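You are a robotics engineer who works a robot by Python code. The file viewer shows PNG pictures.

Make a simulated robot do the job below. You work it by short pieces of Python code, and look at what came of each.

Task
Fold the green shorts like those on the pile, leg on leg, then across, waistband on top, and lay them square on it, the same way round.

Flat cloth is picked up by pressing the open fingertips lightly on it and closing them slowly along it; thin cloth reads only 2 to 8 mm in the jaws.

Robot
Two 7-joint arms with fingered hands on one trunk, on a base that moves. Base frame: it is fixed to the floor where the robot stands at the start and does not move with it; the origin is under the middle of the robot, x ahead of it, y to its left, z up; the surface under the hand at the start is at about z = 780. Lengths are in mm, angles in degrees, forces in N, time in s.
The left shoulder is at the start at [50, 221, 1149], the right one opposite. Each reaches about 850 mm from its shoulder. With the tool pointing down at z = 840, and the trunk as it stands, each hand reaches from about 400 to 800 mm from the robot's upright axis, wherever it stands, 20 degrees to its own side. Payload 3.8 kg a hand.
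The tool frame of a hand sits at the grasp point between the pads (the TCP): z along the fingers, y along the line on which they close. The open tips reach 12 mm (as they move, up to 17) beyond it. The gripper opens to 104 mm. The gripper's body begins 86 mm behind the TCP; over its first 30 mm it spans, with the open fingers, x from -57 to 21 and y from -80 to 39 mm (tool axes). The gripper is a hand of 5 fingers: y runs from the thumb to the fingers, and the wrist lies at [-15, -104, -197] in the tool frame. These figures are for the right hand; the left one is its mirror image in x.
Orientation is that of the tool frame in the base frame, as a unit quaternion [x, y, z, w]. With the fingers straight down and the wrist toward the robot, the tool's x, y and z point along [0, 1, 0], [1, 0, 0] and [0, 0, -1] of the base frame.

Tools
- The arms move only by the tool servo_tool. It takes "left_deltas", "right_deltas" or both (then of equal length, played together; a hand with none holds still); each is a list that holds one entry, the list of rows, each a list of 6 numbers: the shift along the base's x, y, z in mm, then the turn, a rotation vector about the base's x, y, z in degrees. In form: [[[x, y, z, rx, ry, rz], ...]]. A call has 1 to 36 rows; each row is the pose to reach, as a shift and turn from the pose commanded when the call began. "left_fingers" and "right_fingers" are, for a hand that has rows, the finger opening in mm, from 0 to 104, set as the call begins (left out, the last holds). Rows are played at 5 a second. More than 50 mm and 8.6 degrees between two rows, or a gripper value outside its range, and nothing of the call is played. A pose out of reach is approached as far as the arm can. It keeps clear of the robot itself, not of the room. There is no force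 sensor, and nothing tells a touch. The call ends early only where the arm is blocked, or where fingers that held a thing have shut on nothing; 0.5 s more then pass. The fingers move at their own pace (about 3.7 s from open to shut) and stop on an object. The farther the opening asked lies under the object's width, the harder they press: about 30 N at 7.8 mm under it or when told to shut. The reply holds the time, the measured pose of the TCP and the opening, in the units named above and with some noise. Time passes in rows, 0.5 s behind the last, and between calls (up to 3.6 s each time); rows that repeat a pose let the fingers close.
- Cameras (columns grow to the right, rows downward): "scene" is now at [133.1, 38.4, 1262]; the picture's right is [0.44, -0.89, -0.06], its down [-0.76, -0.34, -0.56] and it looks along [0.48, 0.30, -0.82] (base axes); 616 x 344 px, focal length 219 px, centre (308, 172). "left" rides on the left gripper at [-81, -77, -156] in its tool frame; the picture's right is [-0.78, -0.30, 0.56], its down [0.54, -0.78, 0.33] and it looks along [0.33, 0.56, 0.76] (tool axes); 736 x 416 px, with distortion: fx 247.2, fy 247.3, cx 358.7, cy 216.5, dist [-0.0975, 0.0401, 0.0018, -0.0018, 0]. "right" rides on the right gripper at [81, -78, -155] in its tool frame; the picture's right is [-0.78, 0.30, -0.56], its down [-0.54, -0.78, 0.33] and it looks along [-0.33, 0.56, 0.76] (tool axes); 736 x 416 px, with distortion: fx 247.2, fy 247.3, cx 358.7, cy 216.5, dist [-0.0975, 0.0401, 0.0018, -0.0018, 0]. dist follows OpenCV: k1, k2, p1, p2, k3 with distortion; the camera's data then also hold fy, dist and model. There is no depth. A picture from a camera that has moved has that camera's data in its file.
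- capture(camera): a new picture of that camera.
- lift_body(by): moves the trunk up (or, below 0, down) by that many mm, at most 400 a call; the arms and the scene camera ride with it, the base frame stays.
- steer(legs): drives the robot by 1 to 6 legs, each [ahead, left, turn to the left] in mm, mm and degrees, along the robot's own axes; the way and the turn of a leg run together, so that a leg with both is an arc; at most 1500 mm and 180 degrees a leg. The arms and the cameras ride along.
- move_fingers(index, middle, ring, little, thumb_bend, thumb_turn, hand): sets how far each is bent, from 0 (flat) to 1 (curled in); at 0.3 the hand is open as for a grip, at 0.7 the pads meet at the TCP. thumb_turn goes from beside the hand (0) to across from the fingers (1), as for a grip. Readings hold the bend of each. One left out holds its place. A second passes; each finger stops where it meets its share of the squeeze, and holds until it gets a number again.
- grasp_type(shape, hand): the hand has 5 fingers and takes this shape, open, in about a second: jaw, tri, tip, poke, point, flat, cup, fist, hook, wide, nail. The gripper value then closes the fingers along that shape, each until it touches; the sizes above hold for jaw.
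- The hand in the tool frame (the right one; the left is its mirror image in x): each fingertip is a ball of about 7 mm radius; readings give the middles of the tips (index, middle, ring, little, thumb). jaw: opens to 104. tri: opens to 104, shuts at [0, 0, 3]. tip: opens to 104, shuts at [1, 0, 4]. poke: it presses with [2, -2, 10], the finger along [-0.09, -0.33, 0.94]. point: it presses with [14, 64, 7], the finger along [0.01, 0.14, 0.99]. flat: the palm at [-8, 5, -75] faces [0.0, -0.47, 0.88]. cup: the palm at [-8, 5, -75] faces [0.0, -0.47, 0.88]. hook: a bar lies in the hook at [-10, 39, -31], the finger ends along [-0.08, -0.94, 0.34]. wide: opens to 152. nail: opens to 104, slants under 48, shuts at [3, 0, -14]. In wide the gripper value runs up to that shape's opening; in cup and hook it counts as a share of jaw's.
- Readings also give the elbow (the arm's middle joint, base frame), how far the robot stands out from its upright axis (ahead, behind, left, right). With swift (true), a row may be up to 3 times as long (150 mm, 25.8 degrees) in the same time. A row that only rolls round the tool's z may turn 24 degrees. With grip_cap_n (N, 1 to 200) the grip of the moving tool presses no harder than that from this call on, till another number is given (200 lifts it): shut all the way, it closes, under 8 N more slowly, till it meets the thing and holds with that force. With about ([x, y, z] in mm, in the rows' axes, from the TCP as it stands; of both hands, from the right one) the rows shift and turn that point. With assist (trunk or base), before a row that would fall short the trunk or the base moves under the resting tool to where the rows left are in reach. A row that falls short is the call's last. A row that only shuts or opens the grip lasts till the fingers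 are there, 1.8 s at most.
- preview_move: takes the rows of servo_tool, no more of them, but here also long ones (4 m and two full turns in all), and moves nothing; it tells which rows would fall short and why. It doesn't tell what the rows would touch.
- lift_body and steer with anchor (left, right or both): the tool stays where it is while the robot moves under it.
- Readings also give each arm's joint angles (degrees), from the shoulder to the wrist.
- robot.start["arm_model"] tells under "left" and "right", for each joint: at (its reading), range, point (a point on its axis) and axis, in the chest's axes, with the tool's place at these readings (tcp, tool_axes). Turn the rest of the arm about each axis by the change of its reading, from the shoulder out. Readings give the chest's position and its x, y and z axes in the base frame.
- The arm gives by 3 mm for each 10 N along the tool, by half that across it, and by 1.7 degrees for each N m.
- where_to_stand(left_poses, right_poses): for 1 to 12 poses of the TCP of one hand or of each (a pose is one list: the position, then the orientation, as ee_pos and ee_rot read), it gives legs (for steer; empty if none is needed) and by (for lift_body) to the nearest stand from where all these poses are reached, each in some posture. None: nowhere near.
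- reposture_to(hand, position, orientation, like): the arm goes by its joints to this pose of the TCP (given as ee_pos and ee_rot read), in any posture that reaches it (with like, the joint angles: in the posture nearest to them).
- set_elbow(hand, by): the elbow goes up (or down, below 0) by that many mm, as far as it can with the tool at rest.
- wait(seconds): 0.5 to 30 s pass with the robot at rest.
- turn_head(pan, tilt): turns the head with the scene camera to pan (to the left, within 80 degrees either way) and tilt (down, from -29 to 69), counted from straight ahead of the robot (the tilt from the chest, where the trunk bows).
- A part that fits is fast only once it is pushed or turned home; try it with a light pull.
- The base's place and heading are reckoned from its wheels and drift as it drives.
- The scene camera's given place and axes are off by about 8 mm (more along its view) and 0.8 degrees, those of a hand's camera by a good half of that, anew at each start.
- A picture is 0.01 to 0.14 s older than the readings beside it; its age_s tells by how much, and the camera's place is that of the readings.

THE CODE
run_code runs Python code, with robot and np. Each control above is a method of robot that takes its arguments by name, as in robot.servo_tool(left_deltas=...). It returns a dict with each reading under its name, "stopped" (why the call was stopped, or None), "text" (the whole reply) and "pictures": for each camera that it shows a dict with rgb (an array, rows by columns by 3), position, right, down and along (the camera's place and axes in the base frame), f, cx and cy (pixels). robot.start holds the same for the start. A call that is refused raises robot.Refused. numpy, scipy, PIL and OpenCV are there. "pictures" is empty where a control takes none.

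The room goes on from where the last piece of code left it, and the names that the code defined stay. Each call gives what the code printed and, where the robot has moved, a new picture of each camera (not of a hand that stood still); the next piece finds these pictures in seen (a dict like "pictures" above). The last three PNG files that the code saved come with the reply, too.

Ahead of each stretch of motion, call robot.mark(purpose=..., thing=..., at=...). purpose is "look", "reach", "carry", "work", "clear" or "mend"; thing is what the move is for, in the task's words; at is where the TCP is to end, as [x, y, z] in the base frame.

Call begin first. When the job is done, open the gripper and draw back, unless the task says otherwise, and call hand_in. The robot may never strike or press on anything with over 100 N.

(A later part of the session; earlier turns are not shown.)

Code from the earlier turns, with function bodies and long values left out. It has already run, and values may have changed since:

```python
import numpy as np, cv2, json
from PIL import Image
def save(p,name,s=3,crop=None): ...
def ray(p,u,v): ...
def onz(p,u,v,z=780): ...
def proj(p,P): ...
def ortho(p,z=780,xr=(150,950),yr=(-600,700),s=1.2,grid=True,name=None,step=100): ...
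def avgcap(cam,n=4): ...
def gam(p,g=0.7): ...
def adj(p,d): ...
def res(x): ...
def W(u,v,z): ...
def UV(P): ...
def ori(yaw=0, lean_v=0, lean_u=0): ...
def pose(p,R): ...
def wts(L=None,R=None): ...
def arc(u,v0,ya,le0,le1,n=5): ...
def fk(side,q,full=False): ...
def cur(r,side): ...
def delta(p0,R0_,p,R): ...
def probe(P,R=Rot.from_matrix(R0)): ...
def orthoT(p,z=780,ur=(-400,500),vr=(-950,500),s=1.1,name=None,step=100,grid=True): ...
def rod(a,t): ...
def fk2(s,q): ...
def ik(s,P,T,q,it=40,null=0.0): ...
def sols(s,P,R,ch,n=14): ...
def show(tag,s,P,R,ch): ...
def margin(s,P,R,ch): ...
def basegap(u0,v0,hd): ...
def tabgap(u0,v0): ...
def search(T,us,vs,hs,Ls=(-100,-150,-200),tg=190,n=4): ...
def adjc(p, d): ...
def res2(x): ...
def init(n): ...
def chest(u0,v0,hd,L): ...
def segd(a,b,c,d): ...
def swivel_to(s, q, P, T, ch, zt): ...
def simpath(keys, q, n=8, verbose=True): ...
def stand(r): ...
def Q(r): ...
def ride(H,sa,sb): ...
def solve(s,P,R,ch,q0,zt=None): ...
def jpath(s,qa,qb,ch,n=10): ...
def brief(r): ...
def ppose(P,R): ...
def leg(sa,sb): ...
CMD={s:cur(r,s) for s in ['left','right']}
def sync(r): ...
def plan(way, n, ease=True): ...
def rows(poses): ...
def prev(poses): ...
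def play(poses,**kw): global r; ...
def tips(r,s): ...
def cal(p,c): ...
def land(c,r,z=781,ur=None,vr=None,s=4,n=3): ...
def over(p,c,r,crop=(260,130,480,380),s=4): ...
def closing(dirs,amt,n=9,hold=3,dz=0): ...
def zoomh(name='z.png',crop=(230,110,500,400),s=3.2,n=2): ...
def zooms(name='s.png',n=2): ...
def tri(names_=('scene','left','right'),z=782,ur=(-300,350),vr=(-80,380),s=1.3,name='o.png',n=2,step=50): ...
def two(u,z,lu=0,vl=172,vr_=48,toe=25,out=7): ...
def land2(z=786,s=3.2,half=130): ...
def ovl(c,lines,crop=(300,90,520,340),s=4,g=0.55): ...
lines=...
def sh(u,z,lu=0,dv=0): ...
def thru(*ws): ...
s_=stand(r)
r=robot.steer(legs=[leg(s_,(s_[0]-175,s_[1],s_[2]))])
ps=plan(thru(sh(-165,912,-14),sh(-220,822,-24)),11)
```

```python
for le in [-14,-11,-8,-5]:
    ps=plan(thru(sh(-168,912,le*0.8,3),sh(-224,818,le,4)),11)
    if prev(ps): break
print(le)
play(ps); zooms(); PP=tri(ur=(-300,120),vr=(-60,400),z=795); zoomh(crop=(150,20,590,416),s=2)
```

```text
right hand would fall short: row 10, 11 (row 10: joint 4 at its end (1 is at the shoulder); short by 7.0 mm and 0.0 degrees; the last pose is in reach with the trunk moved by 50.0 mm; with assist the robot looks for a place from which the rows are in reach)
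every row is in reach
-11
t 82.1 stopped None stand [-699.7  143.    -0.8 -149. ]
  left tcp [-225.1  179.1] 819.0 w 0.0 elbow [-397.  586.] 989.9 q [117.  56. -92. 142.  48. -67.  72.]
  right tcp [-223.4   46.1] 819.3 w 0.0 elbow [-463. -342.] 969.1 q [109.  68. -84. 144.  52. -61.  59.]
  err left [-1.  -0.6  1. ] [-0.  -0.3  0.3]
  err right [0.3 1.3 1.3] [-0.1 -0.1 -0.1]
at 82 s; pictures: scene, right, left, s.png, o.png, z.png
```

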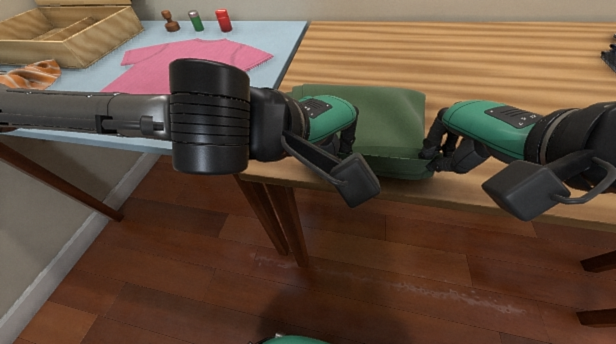

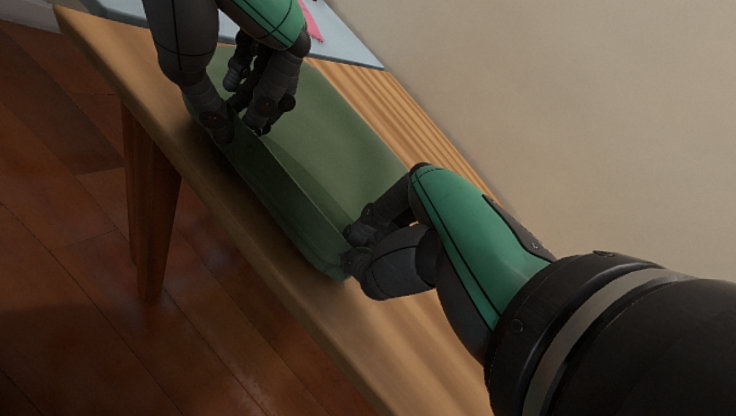

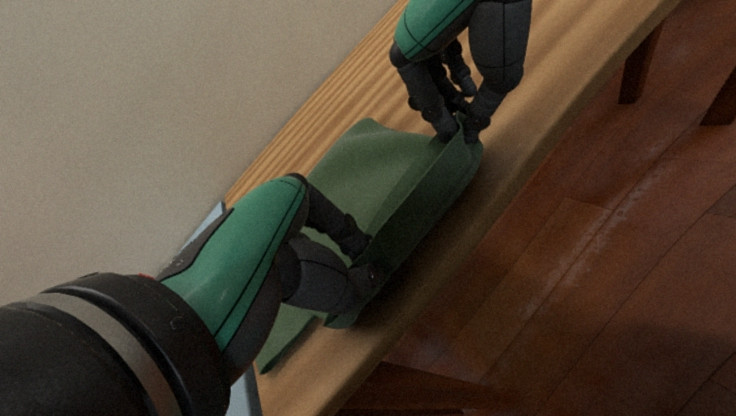

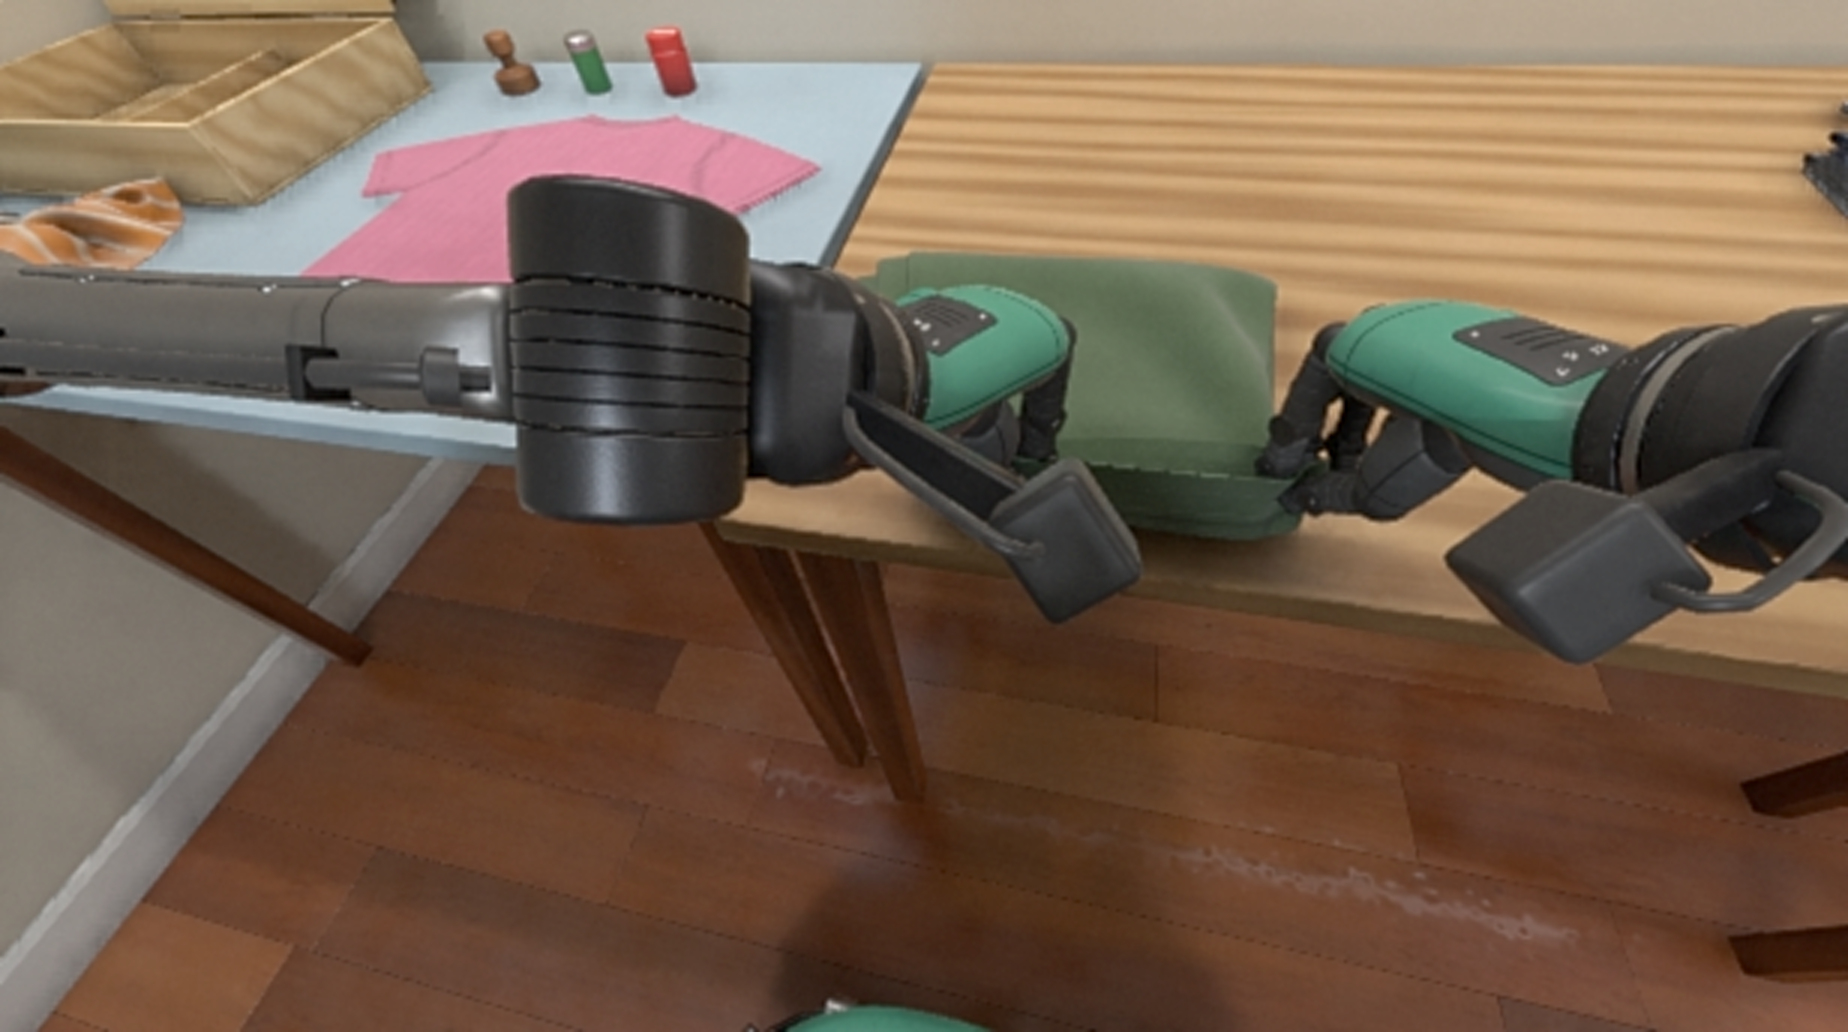

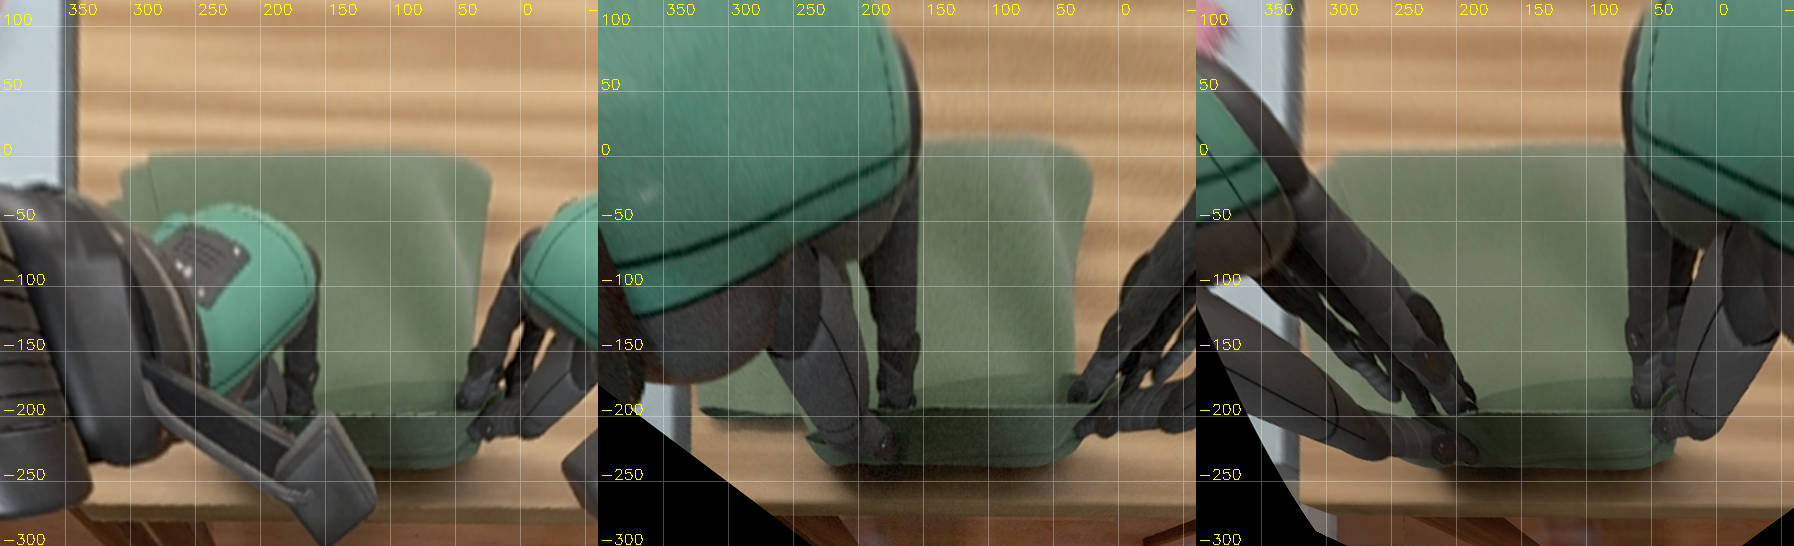

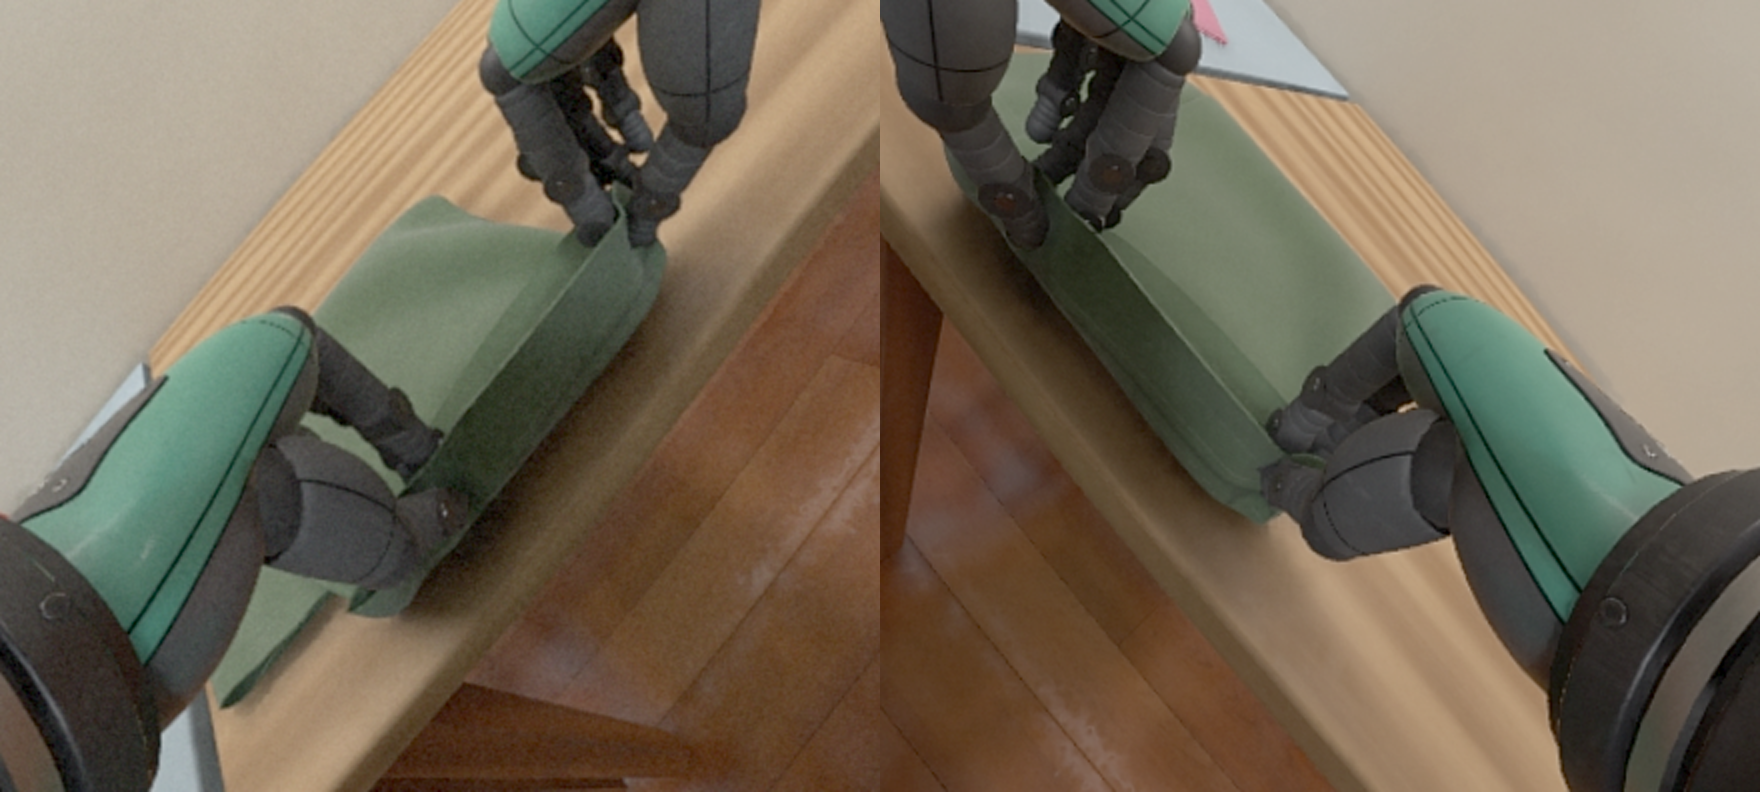

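```python
robot.mark(purpose='clear',thing='waistband of the green shorts',at=W(-250,110,860).tolist())
ps=plan(thru(sh(-228,810,-7),sh(-250,808,0),sh(-272,815,6),sh(-265,860,4)),13)
ps={s:[CMD[s]]*2+ps[s] for s in ps}
if prev(ps):
    play(ps,left_fingers=36,right_fingers=36); zooms(); PP=tri(ur=(-320,100),vr=(-60,400),z=792); zoomh(crop=(150,20,590,416),s=2)
```

```text
every row is in reach
t 86.4 stopped None stand [-699.8  143.1   -0.8 -149. ]
  left tcp [-265.8  180.1] 860.1 w 36.9 elbow [-398.  583.] 1018.9 q [125.  55. -85. 138.  78. -71.  66.]
  right tcp [-265.9   45. ] 860.5 w 35.0 elbow [-455. -338.] 992.1 q [117.  67. -77. 140.  82. -71.  54.]
  err left [-0.9  0.4  0.1] [ 0.1  0.1 -0. ]
  err right [-0.9 -0.2  0.5] [0.1 0.2 0.1]
at 86 s; pictures: scene, right, left, s.png, o.png, z.png
```

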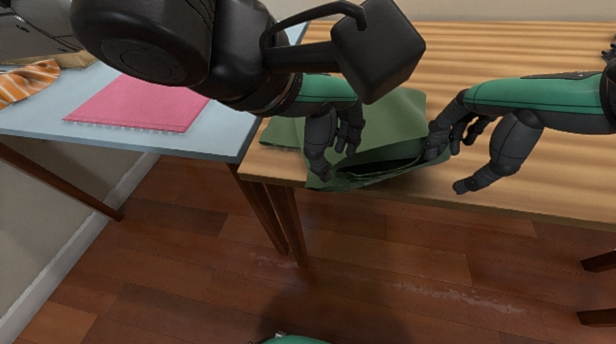

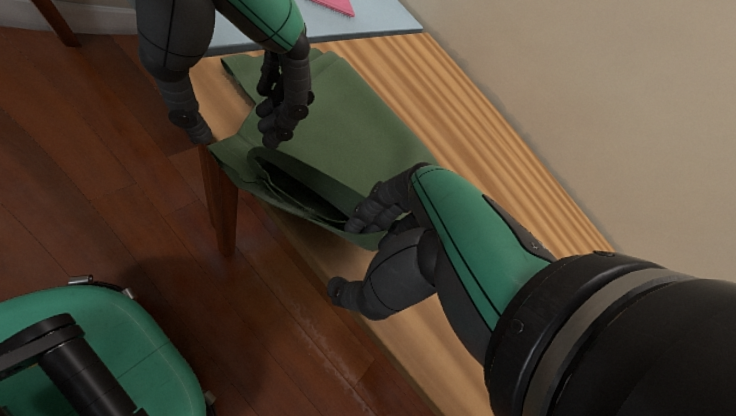

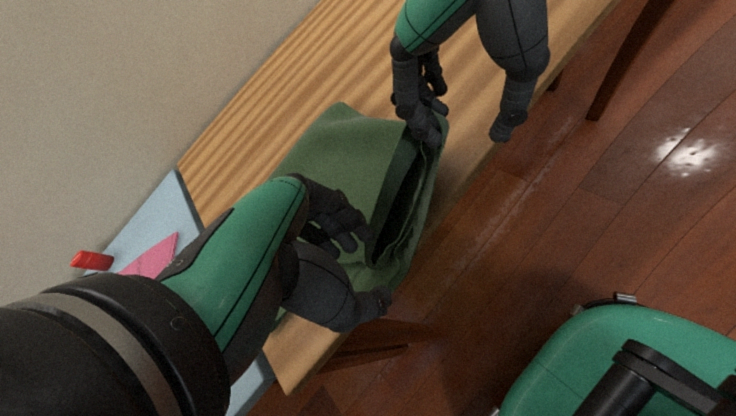

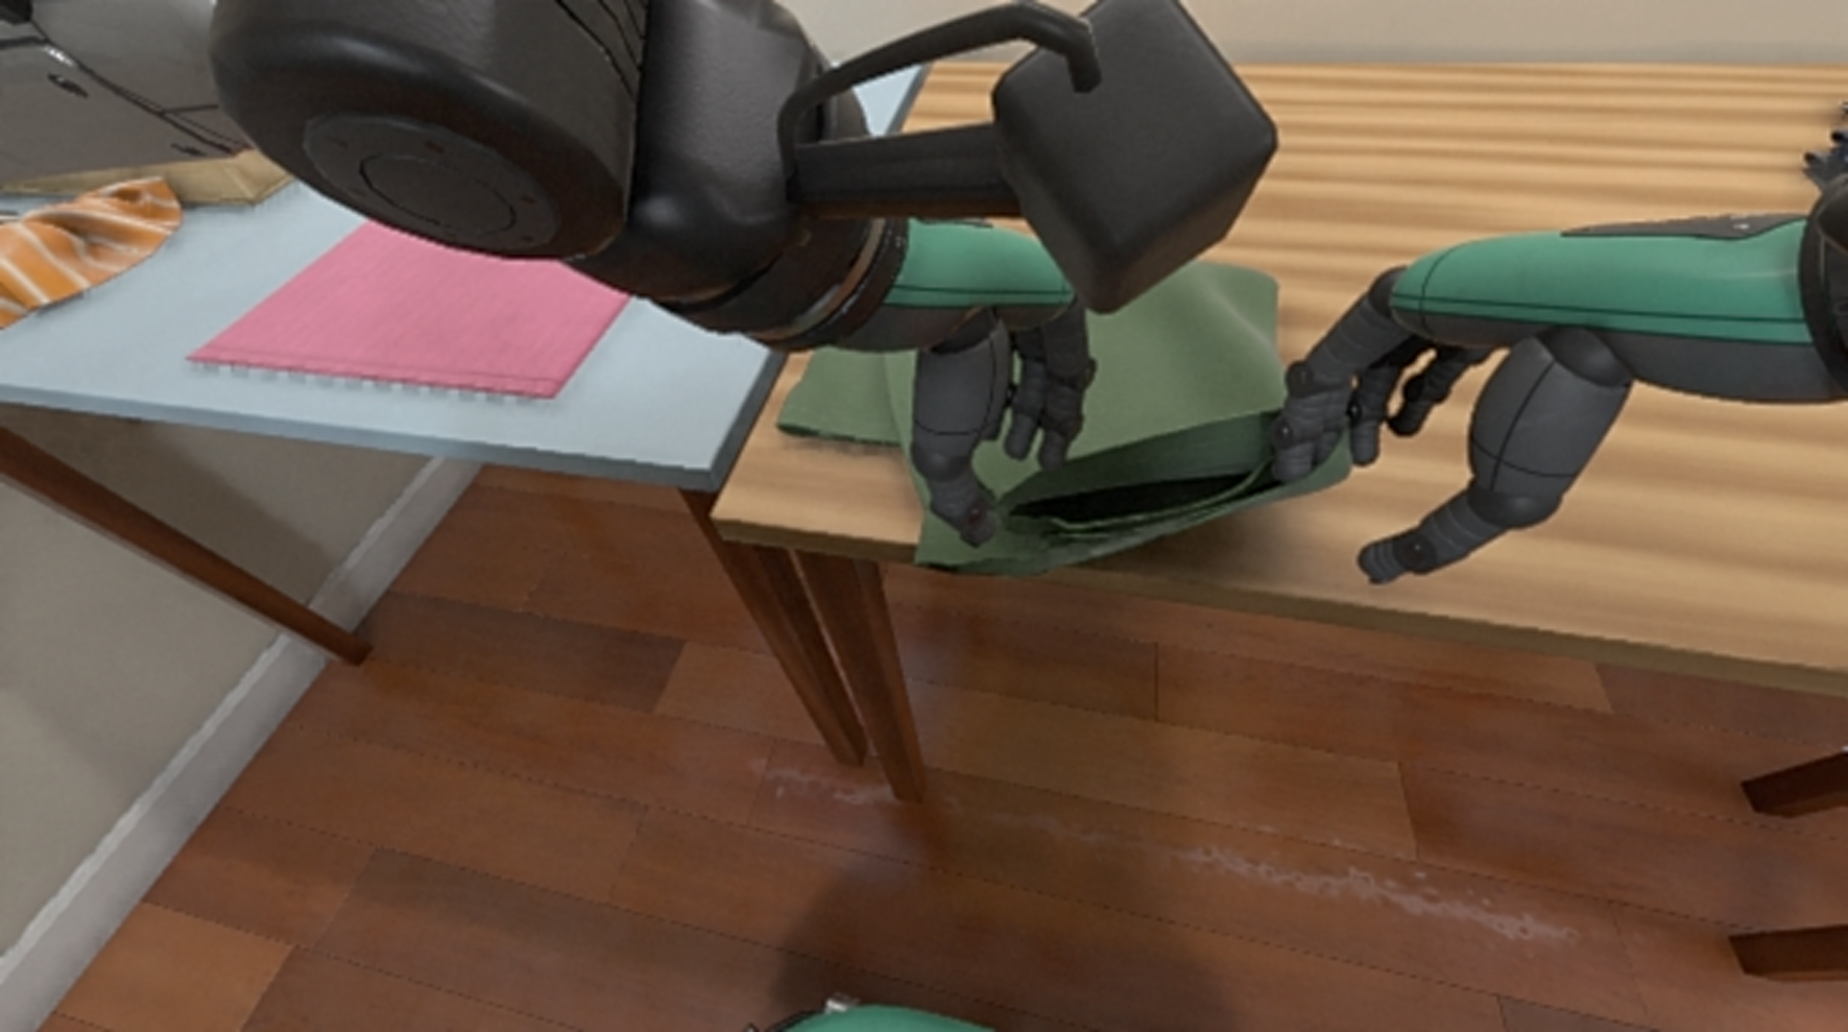

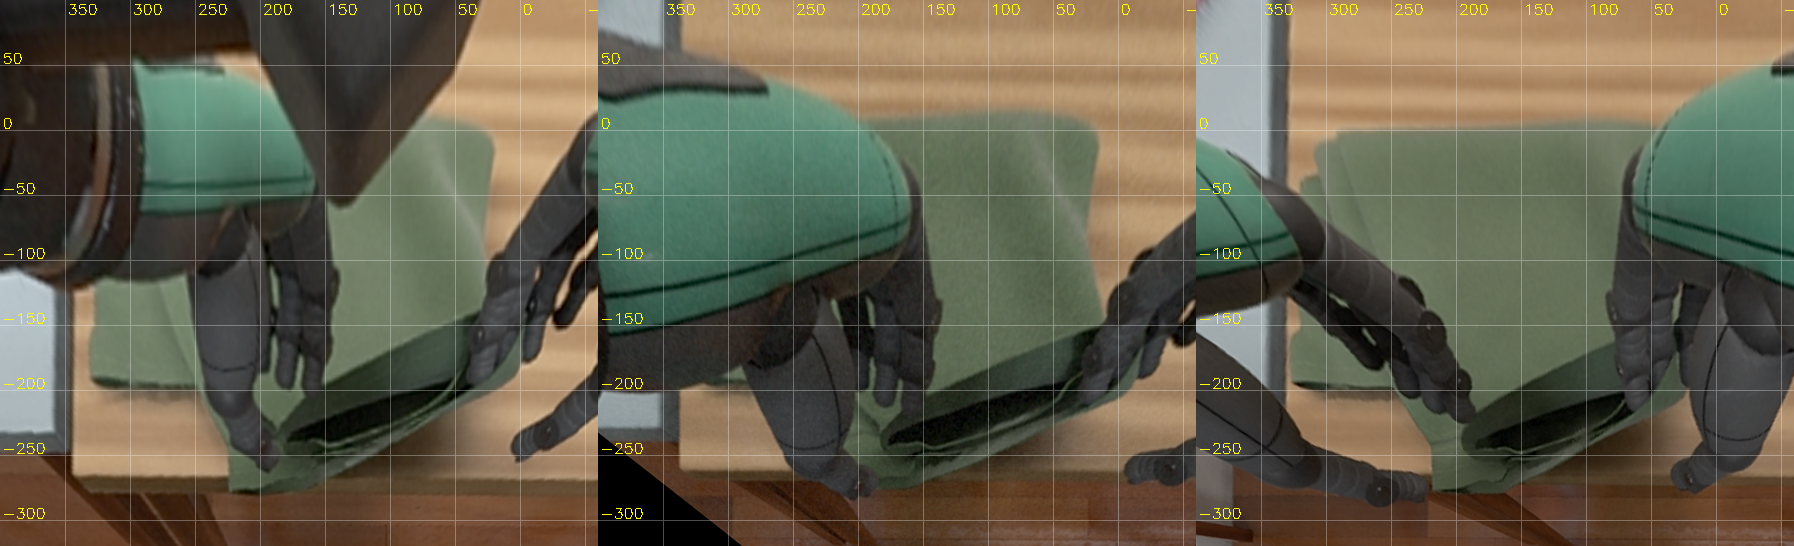

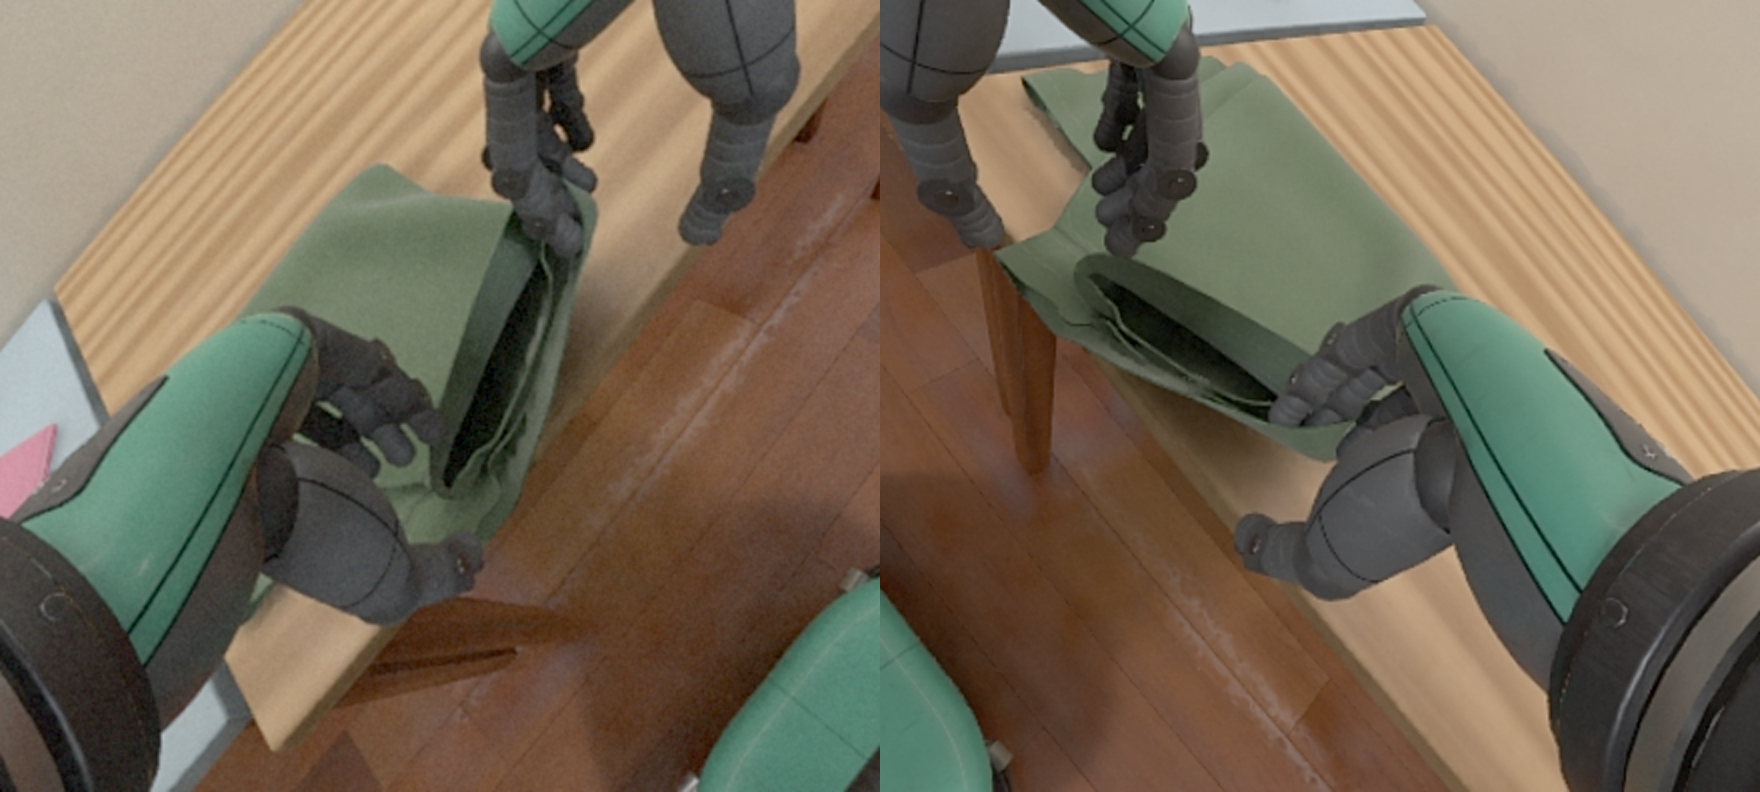

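```python
def crop(c,box,s,g=0.5,n=5):
    p,_=avgcap(c,n); return cv2.resize(gam(p,g)['rgb'][box[1]:box[3],box[0]:box[2]],None,fx=s,fy=s,interpolation=cv2.INTER_CUBIC)
Image.fromarray(np.hstack([crop('left',(370,50,490,200),7),crop('right',(310,150,430,300),7)])).save('a.png')
Image.fromarray(crop('scene',(380,80,520,200),9)).save('b.png')
print(tips(r,'right'),r['right_fingertips'],r['right_bend'])
```

```text
[[-245.6   61.   856.6]
 [-239.3   47.5  855.2]
 [-232.    30.3  856. ]
 [-222.3   16.3  866. ]
 [-290.2   34.   858. ]] [[5.4, 25.2, 4.4], [-9.5, 25.3, 3.6], [-27.9, 24.6, 0.2], [-43.1, 27.4, -12.1], [-0.1, -26.6, 2.9]] [0.56, 0.56, 0.56, 0.56, 0.56, 1.0]
at 86 s; pictures: a.png, b.png
```

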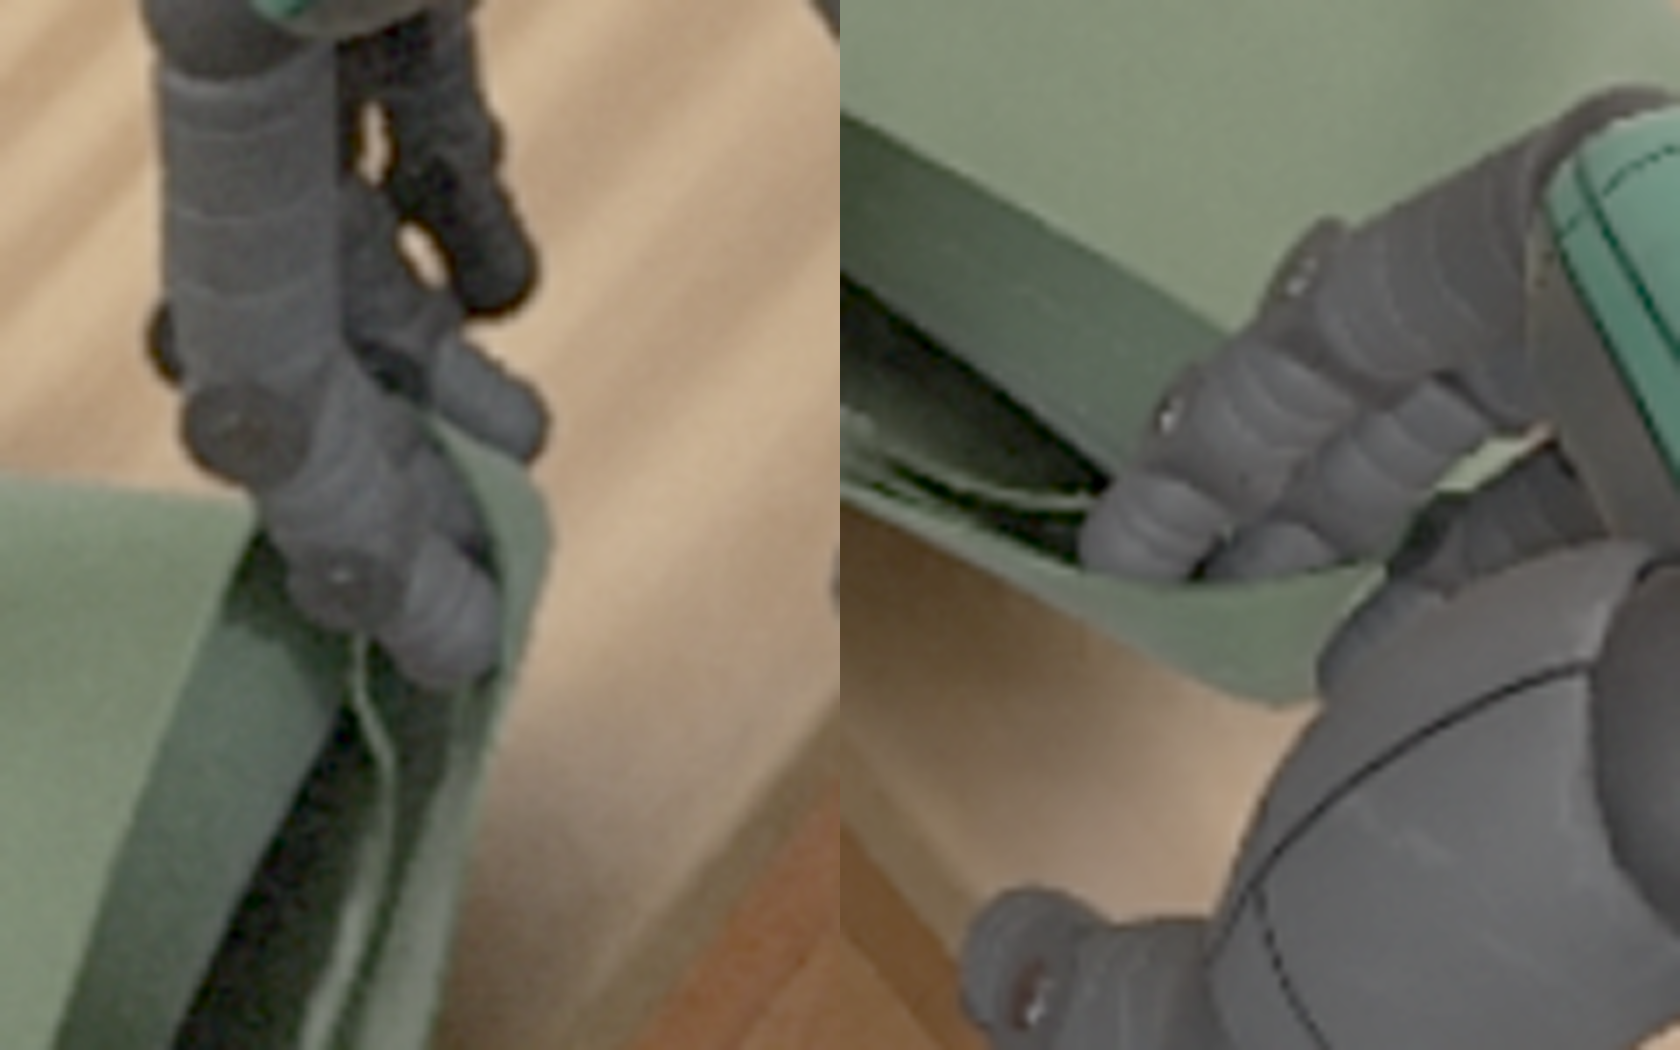

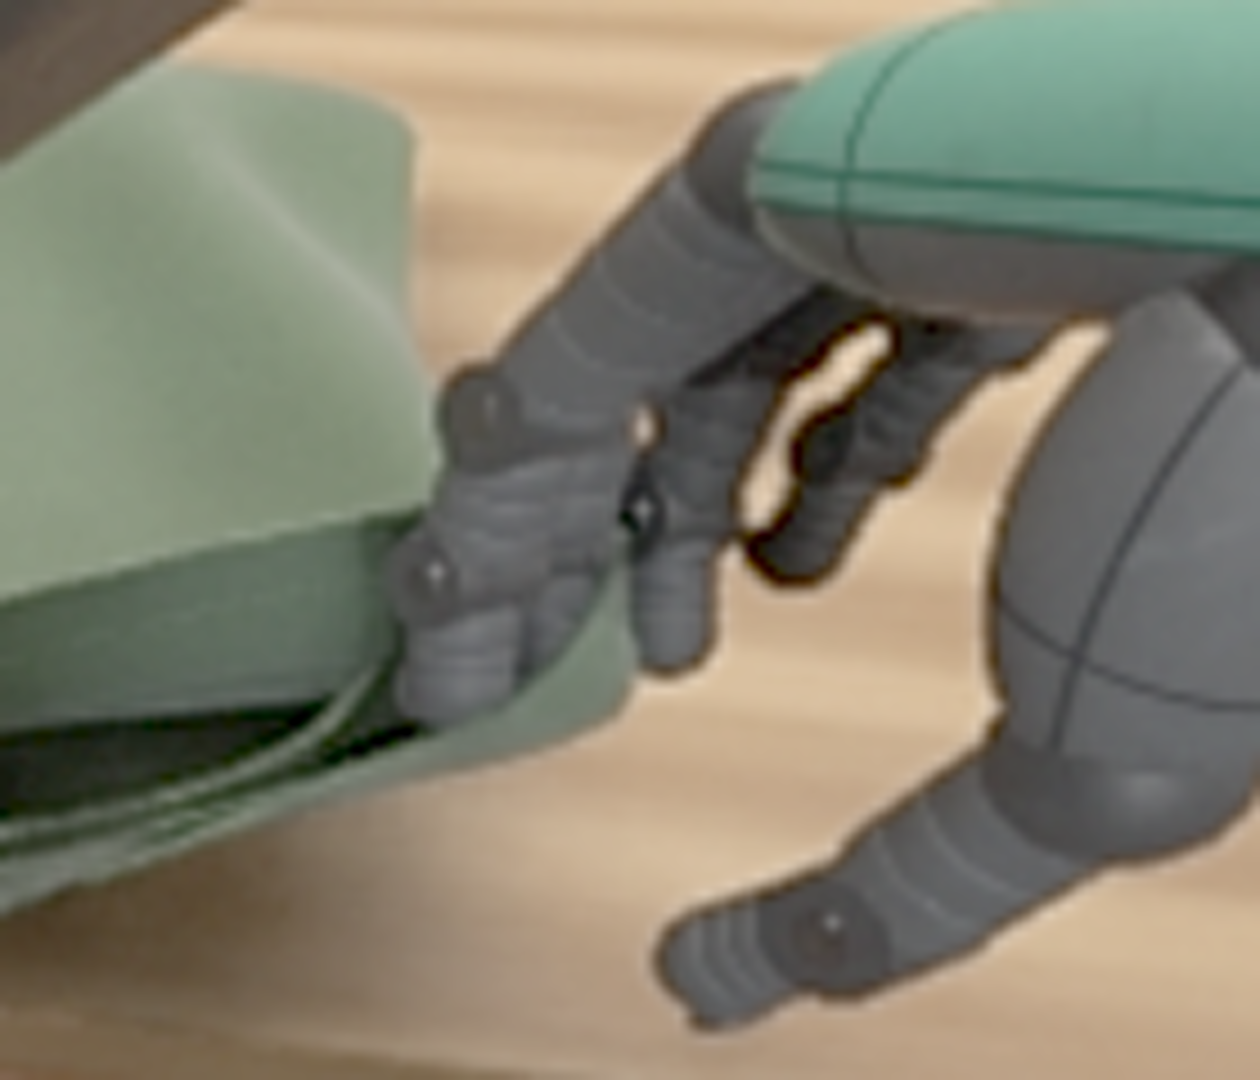

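```python
robot.mark(purpose='mend',thing='waistband caught between two fingers',at=CMD['right'][0].tolist())
r=robot.move_fingers(ring=0.2,little=0.2,hand='right'); brief(r); print(r['right_bend'],r['right_fingertips'])
zooms(); zoomh(crop=(150,20,590,416),s=2)
```

```text
t 87.7 stopped None stand [-699.8  143.1   -0.8 -149. ]
  left tcp [-265.6  179.7] 860.0 w 36.9 elbow [-398.  583.] 1018.9 q [125.  55. -85. 138.  78. -71.  66.]
  right tcp [-265.7   44.9] 860.2 w 36.3 elbow [-455. -338.] 992.1 q [117.  67. -77. 140.  82. -71.  54.]
[0.56, 0.56, 0.22, 0.24, 0.5, 1.0] [[5.4, 25.2, 4.4], [-11.3, 25.0, 2.9], [-28.6, 70.9, -4.4], [-44.5, 60.5, -21.9], [-0.1, -26.6, 2.9]]
at 88 s; pictures: scene, s.png, z.png
```

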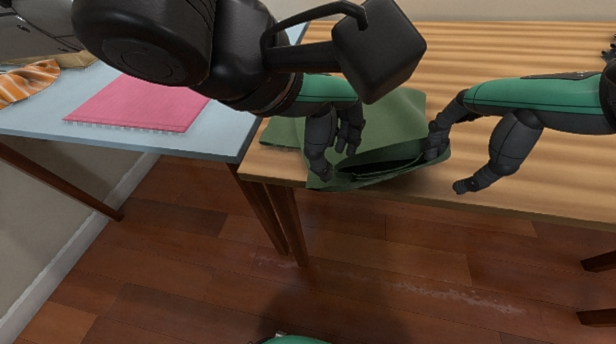

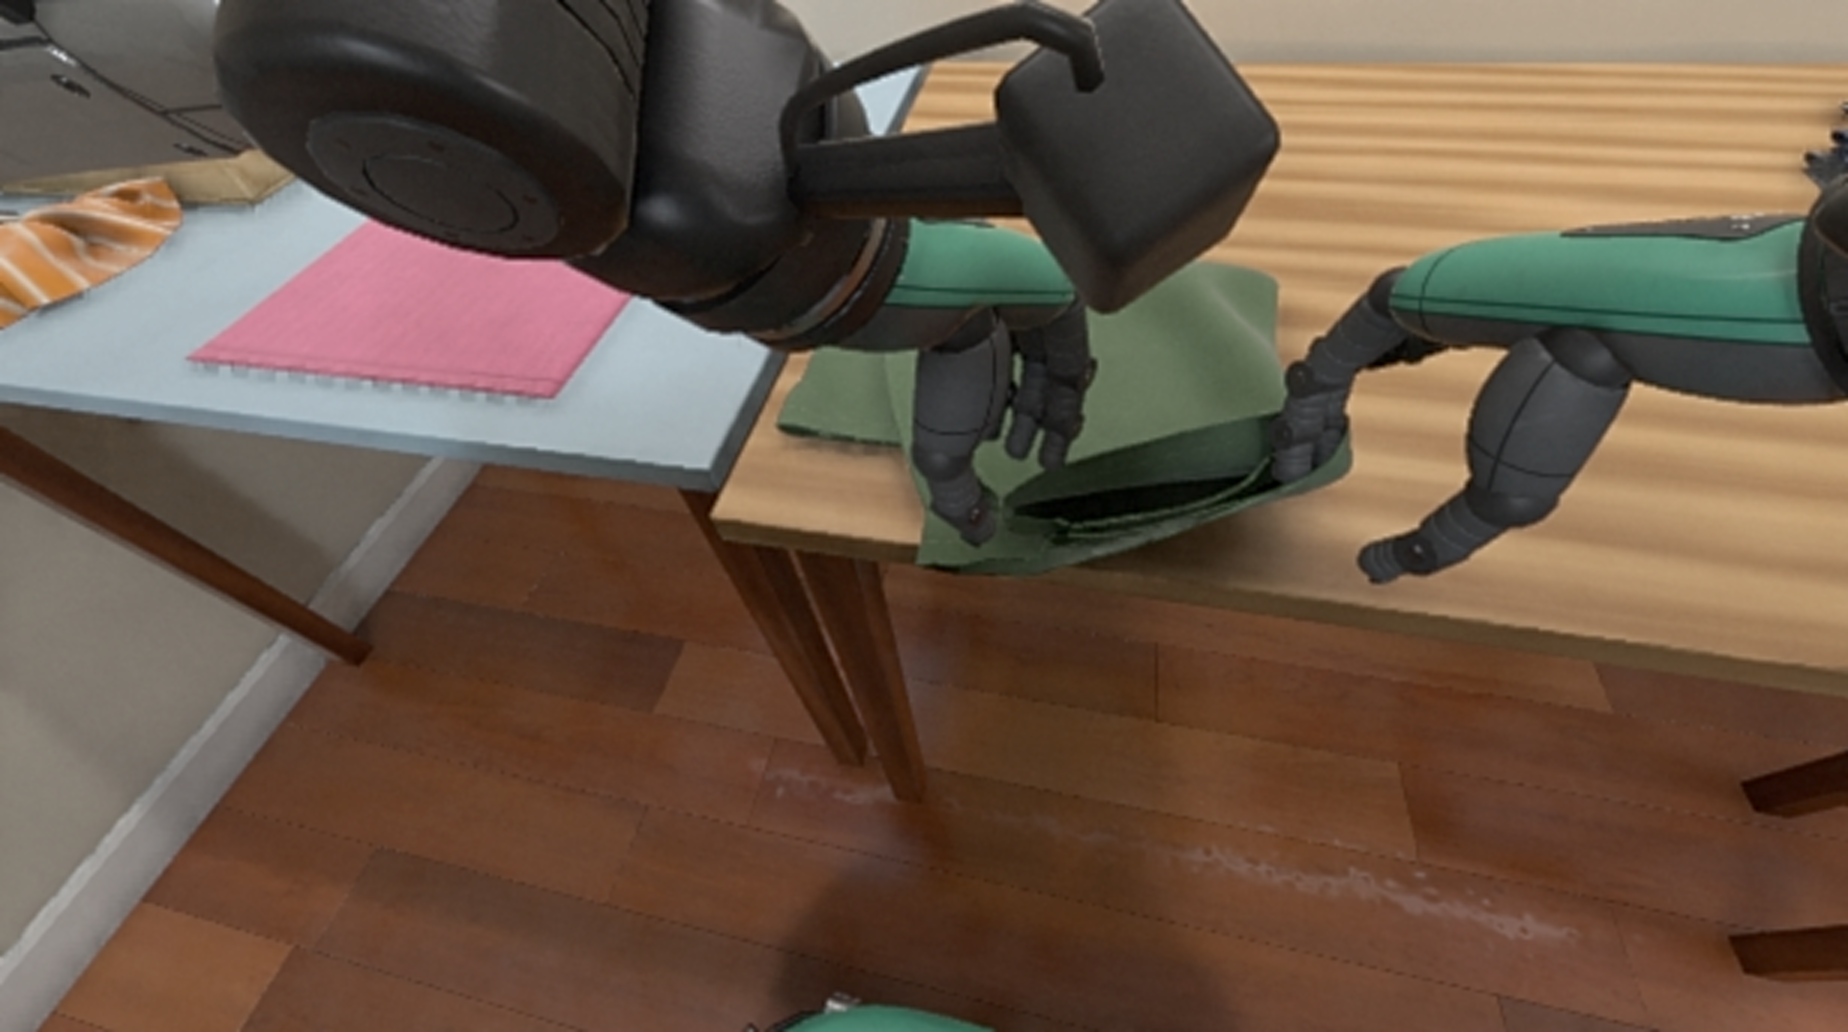

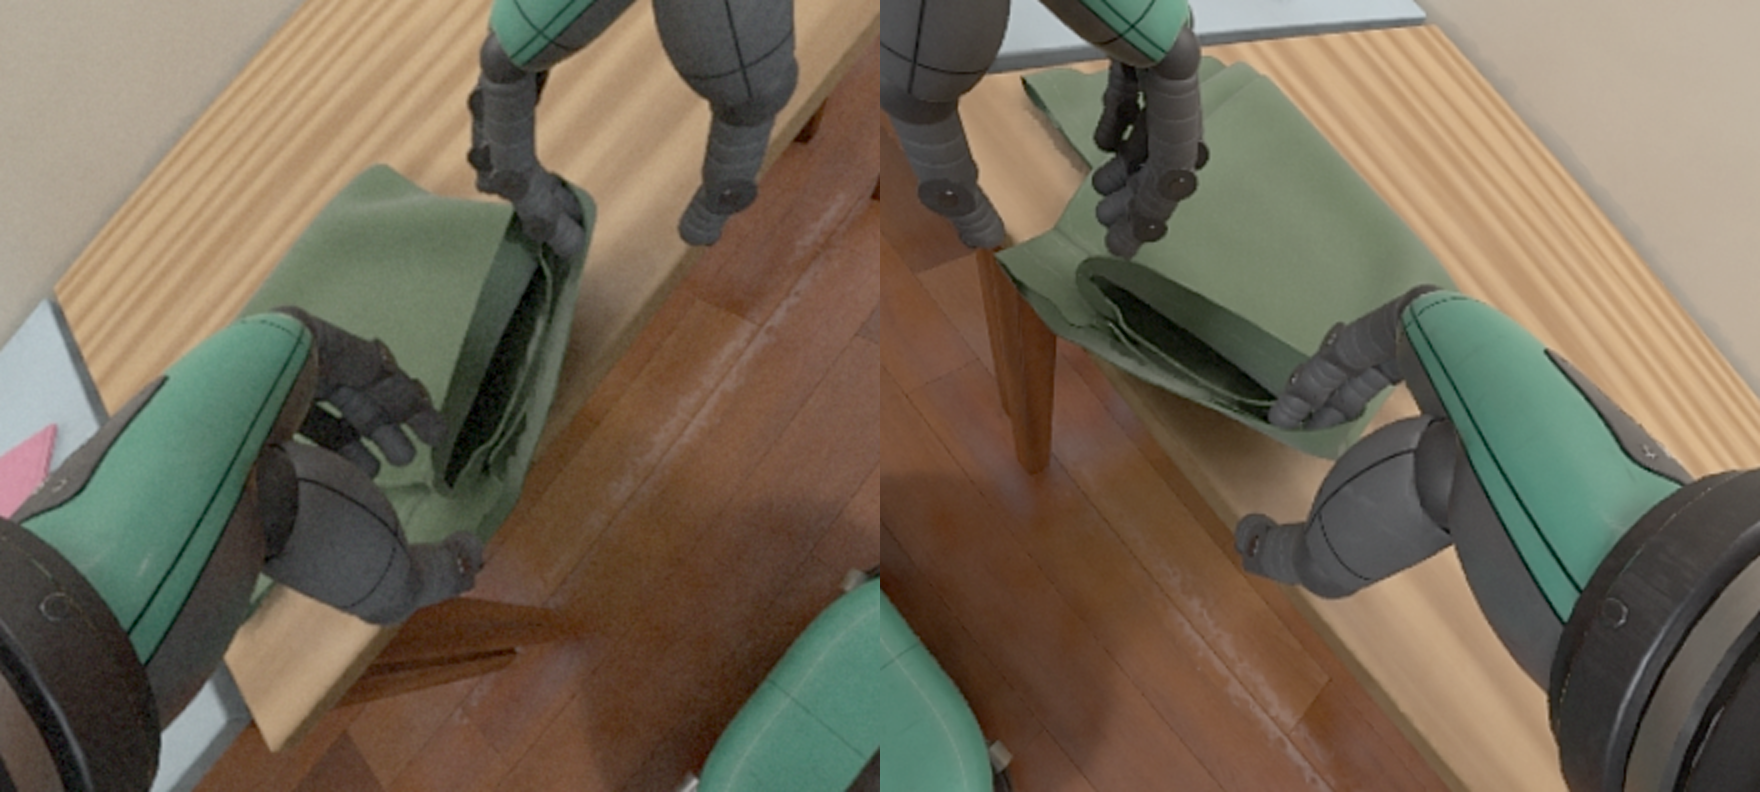

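```python
r=robot.move_fingers(index=0.18,middle=0.33,hand='right'); brief(r); print(r['right_bend'],r['right_fingertips'])
zooms(); zoomh(crop=(150,20,590,416),s=2)
```

```text
t 89.0 stopped None stand [-699.8  143.1   -0.8 -149. ]
  left tcp [-265.6  179.7] 860.0 w 36.9 elbow [-398.  583.] 1018.9 q [125.  55. -85. 138.  78. -71.  66.]
  right tcp [-265.8   44.8] 860.3 w 86.2 elbow [-455. -338.] 992.1 q [117.  67. -77. 140.  82. -71.  54.]
[0.18, 0.33, 0.2, 0.24, 0.58, 1.0] [[7.7, 75.4, -4.7], [-11.0, 55.2, 4.2], [-28.7, 72.8, -5.5], [-44.5, 60.5, -21.9], [-0.1, -26.6, 2.9]]
at 89 s; pictures: scene, right, s.png, z.png
```

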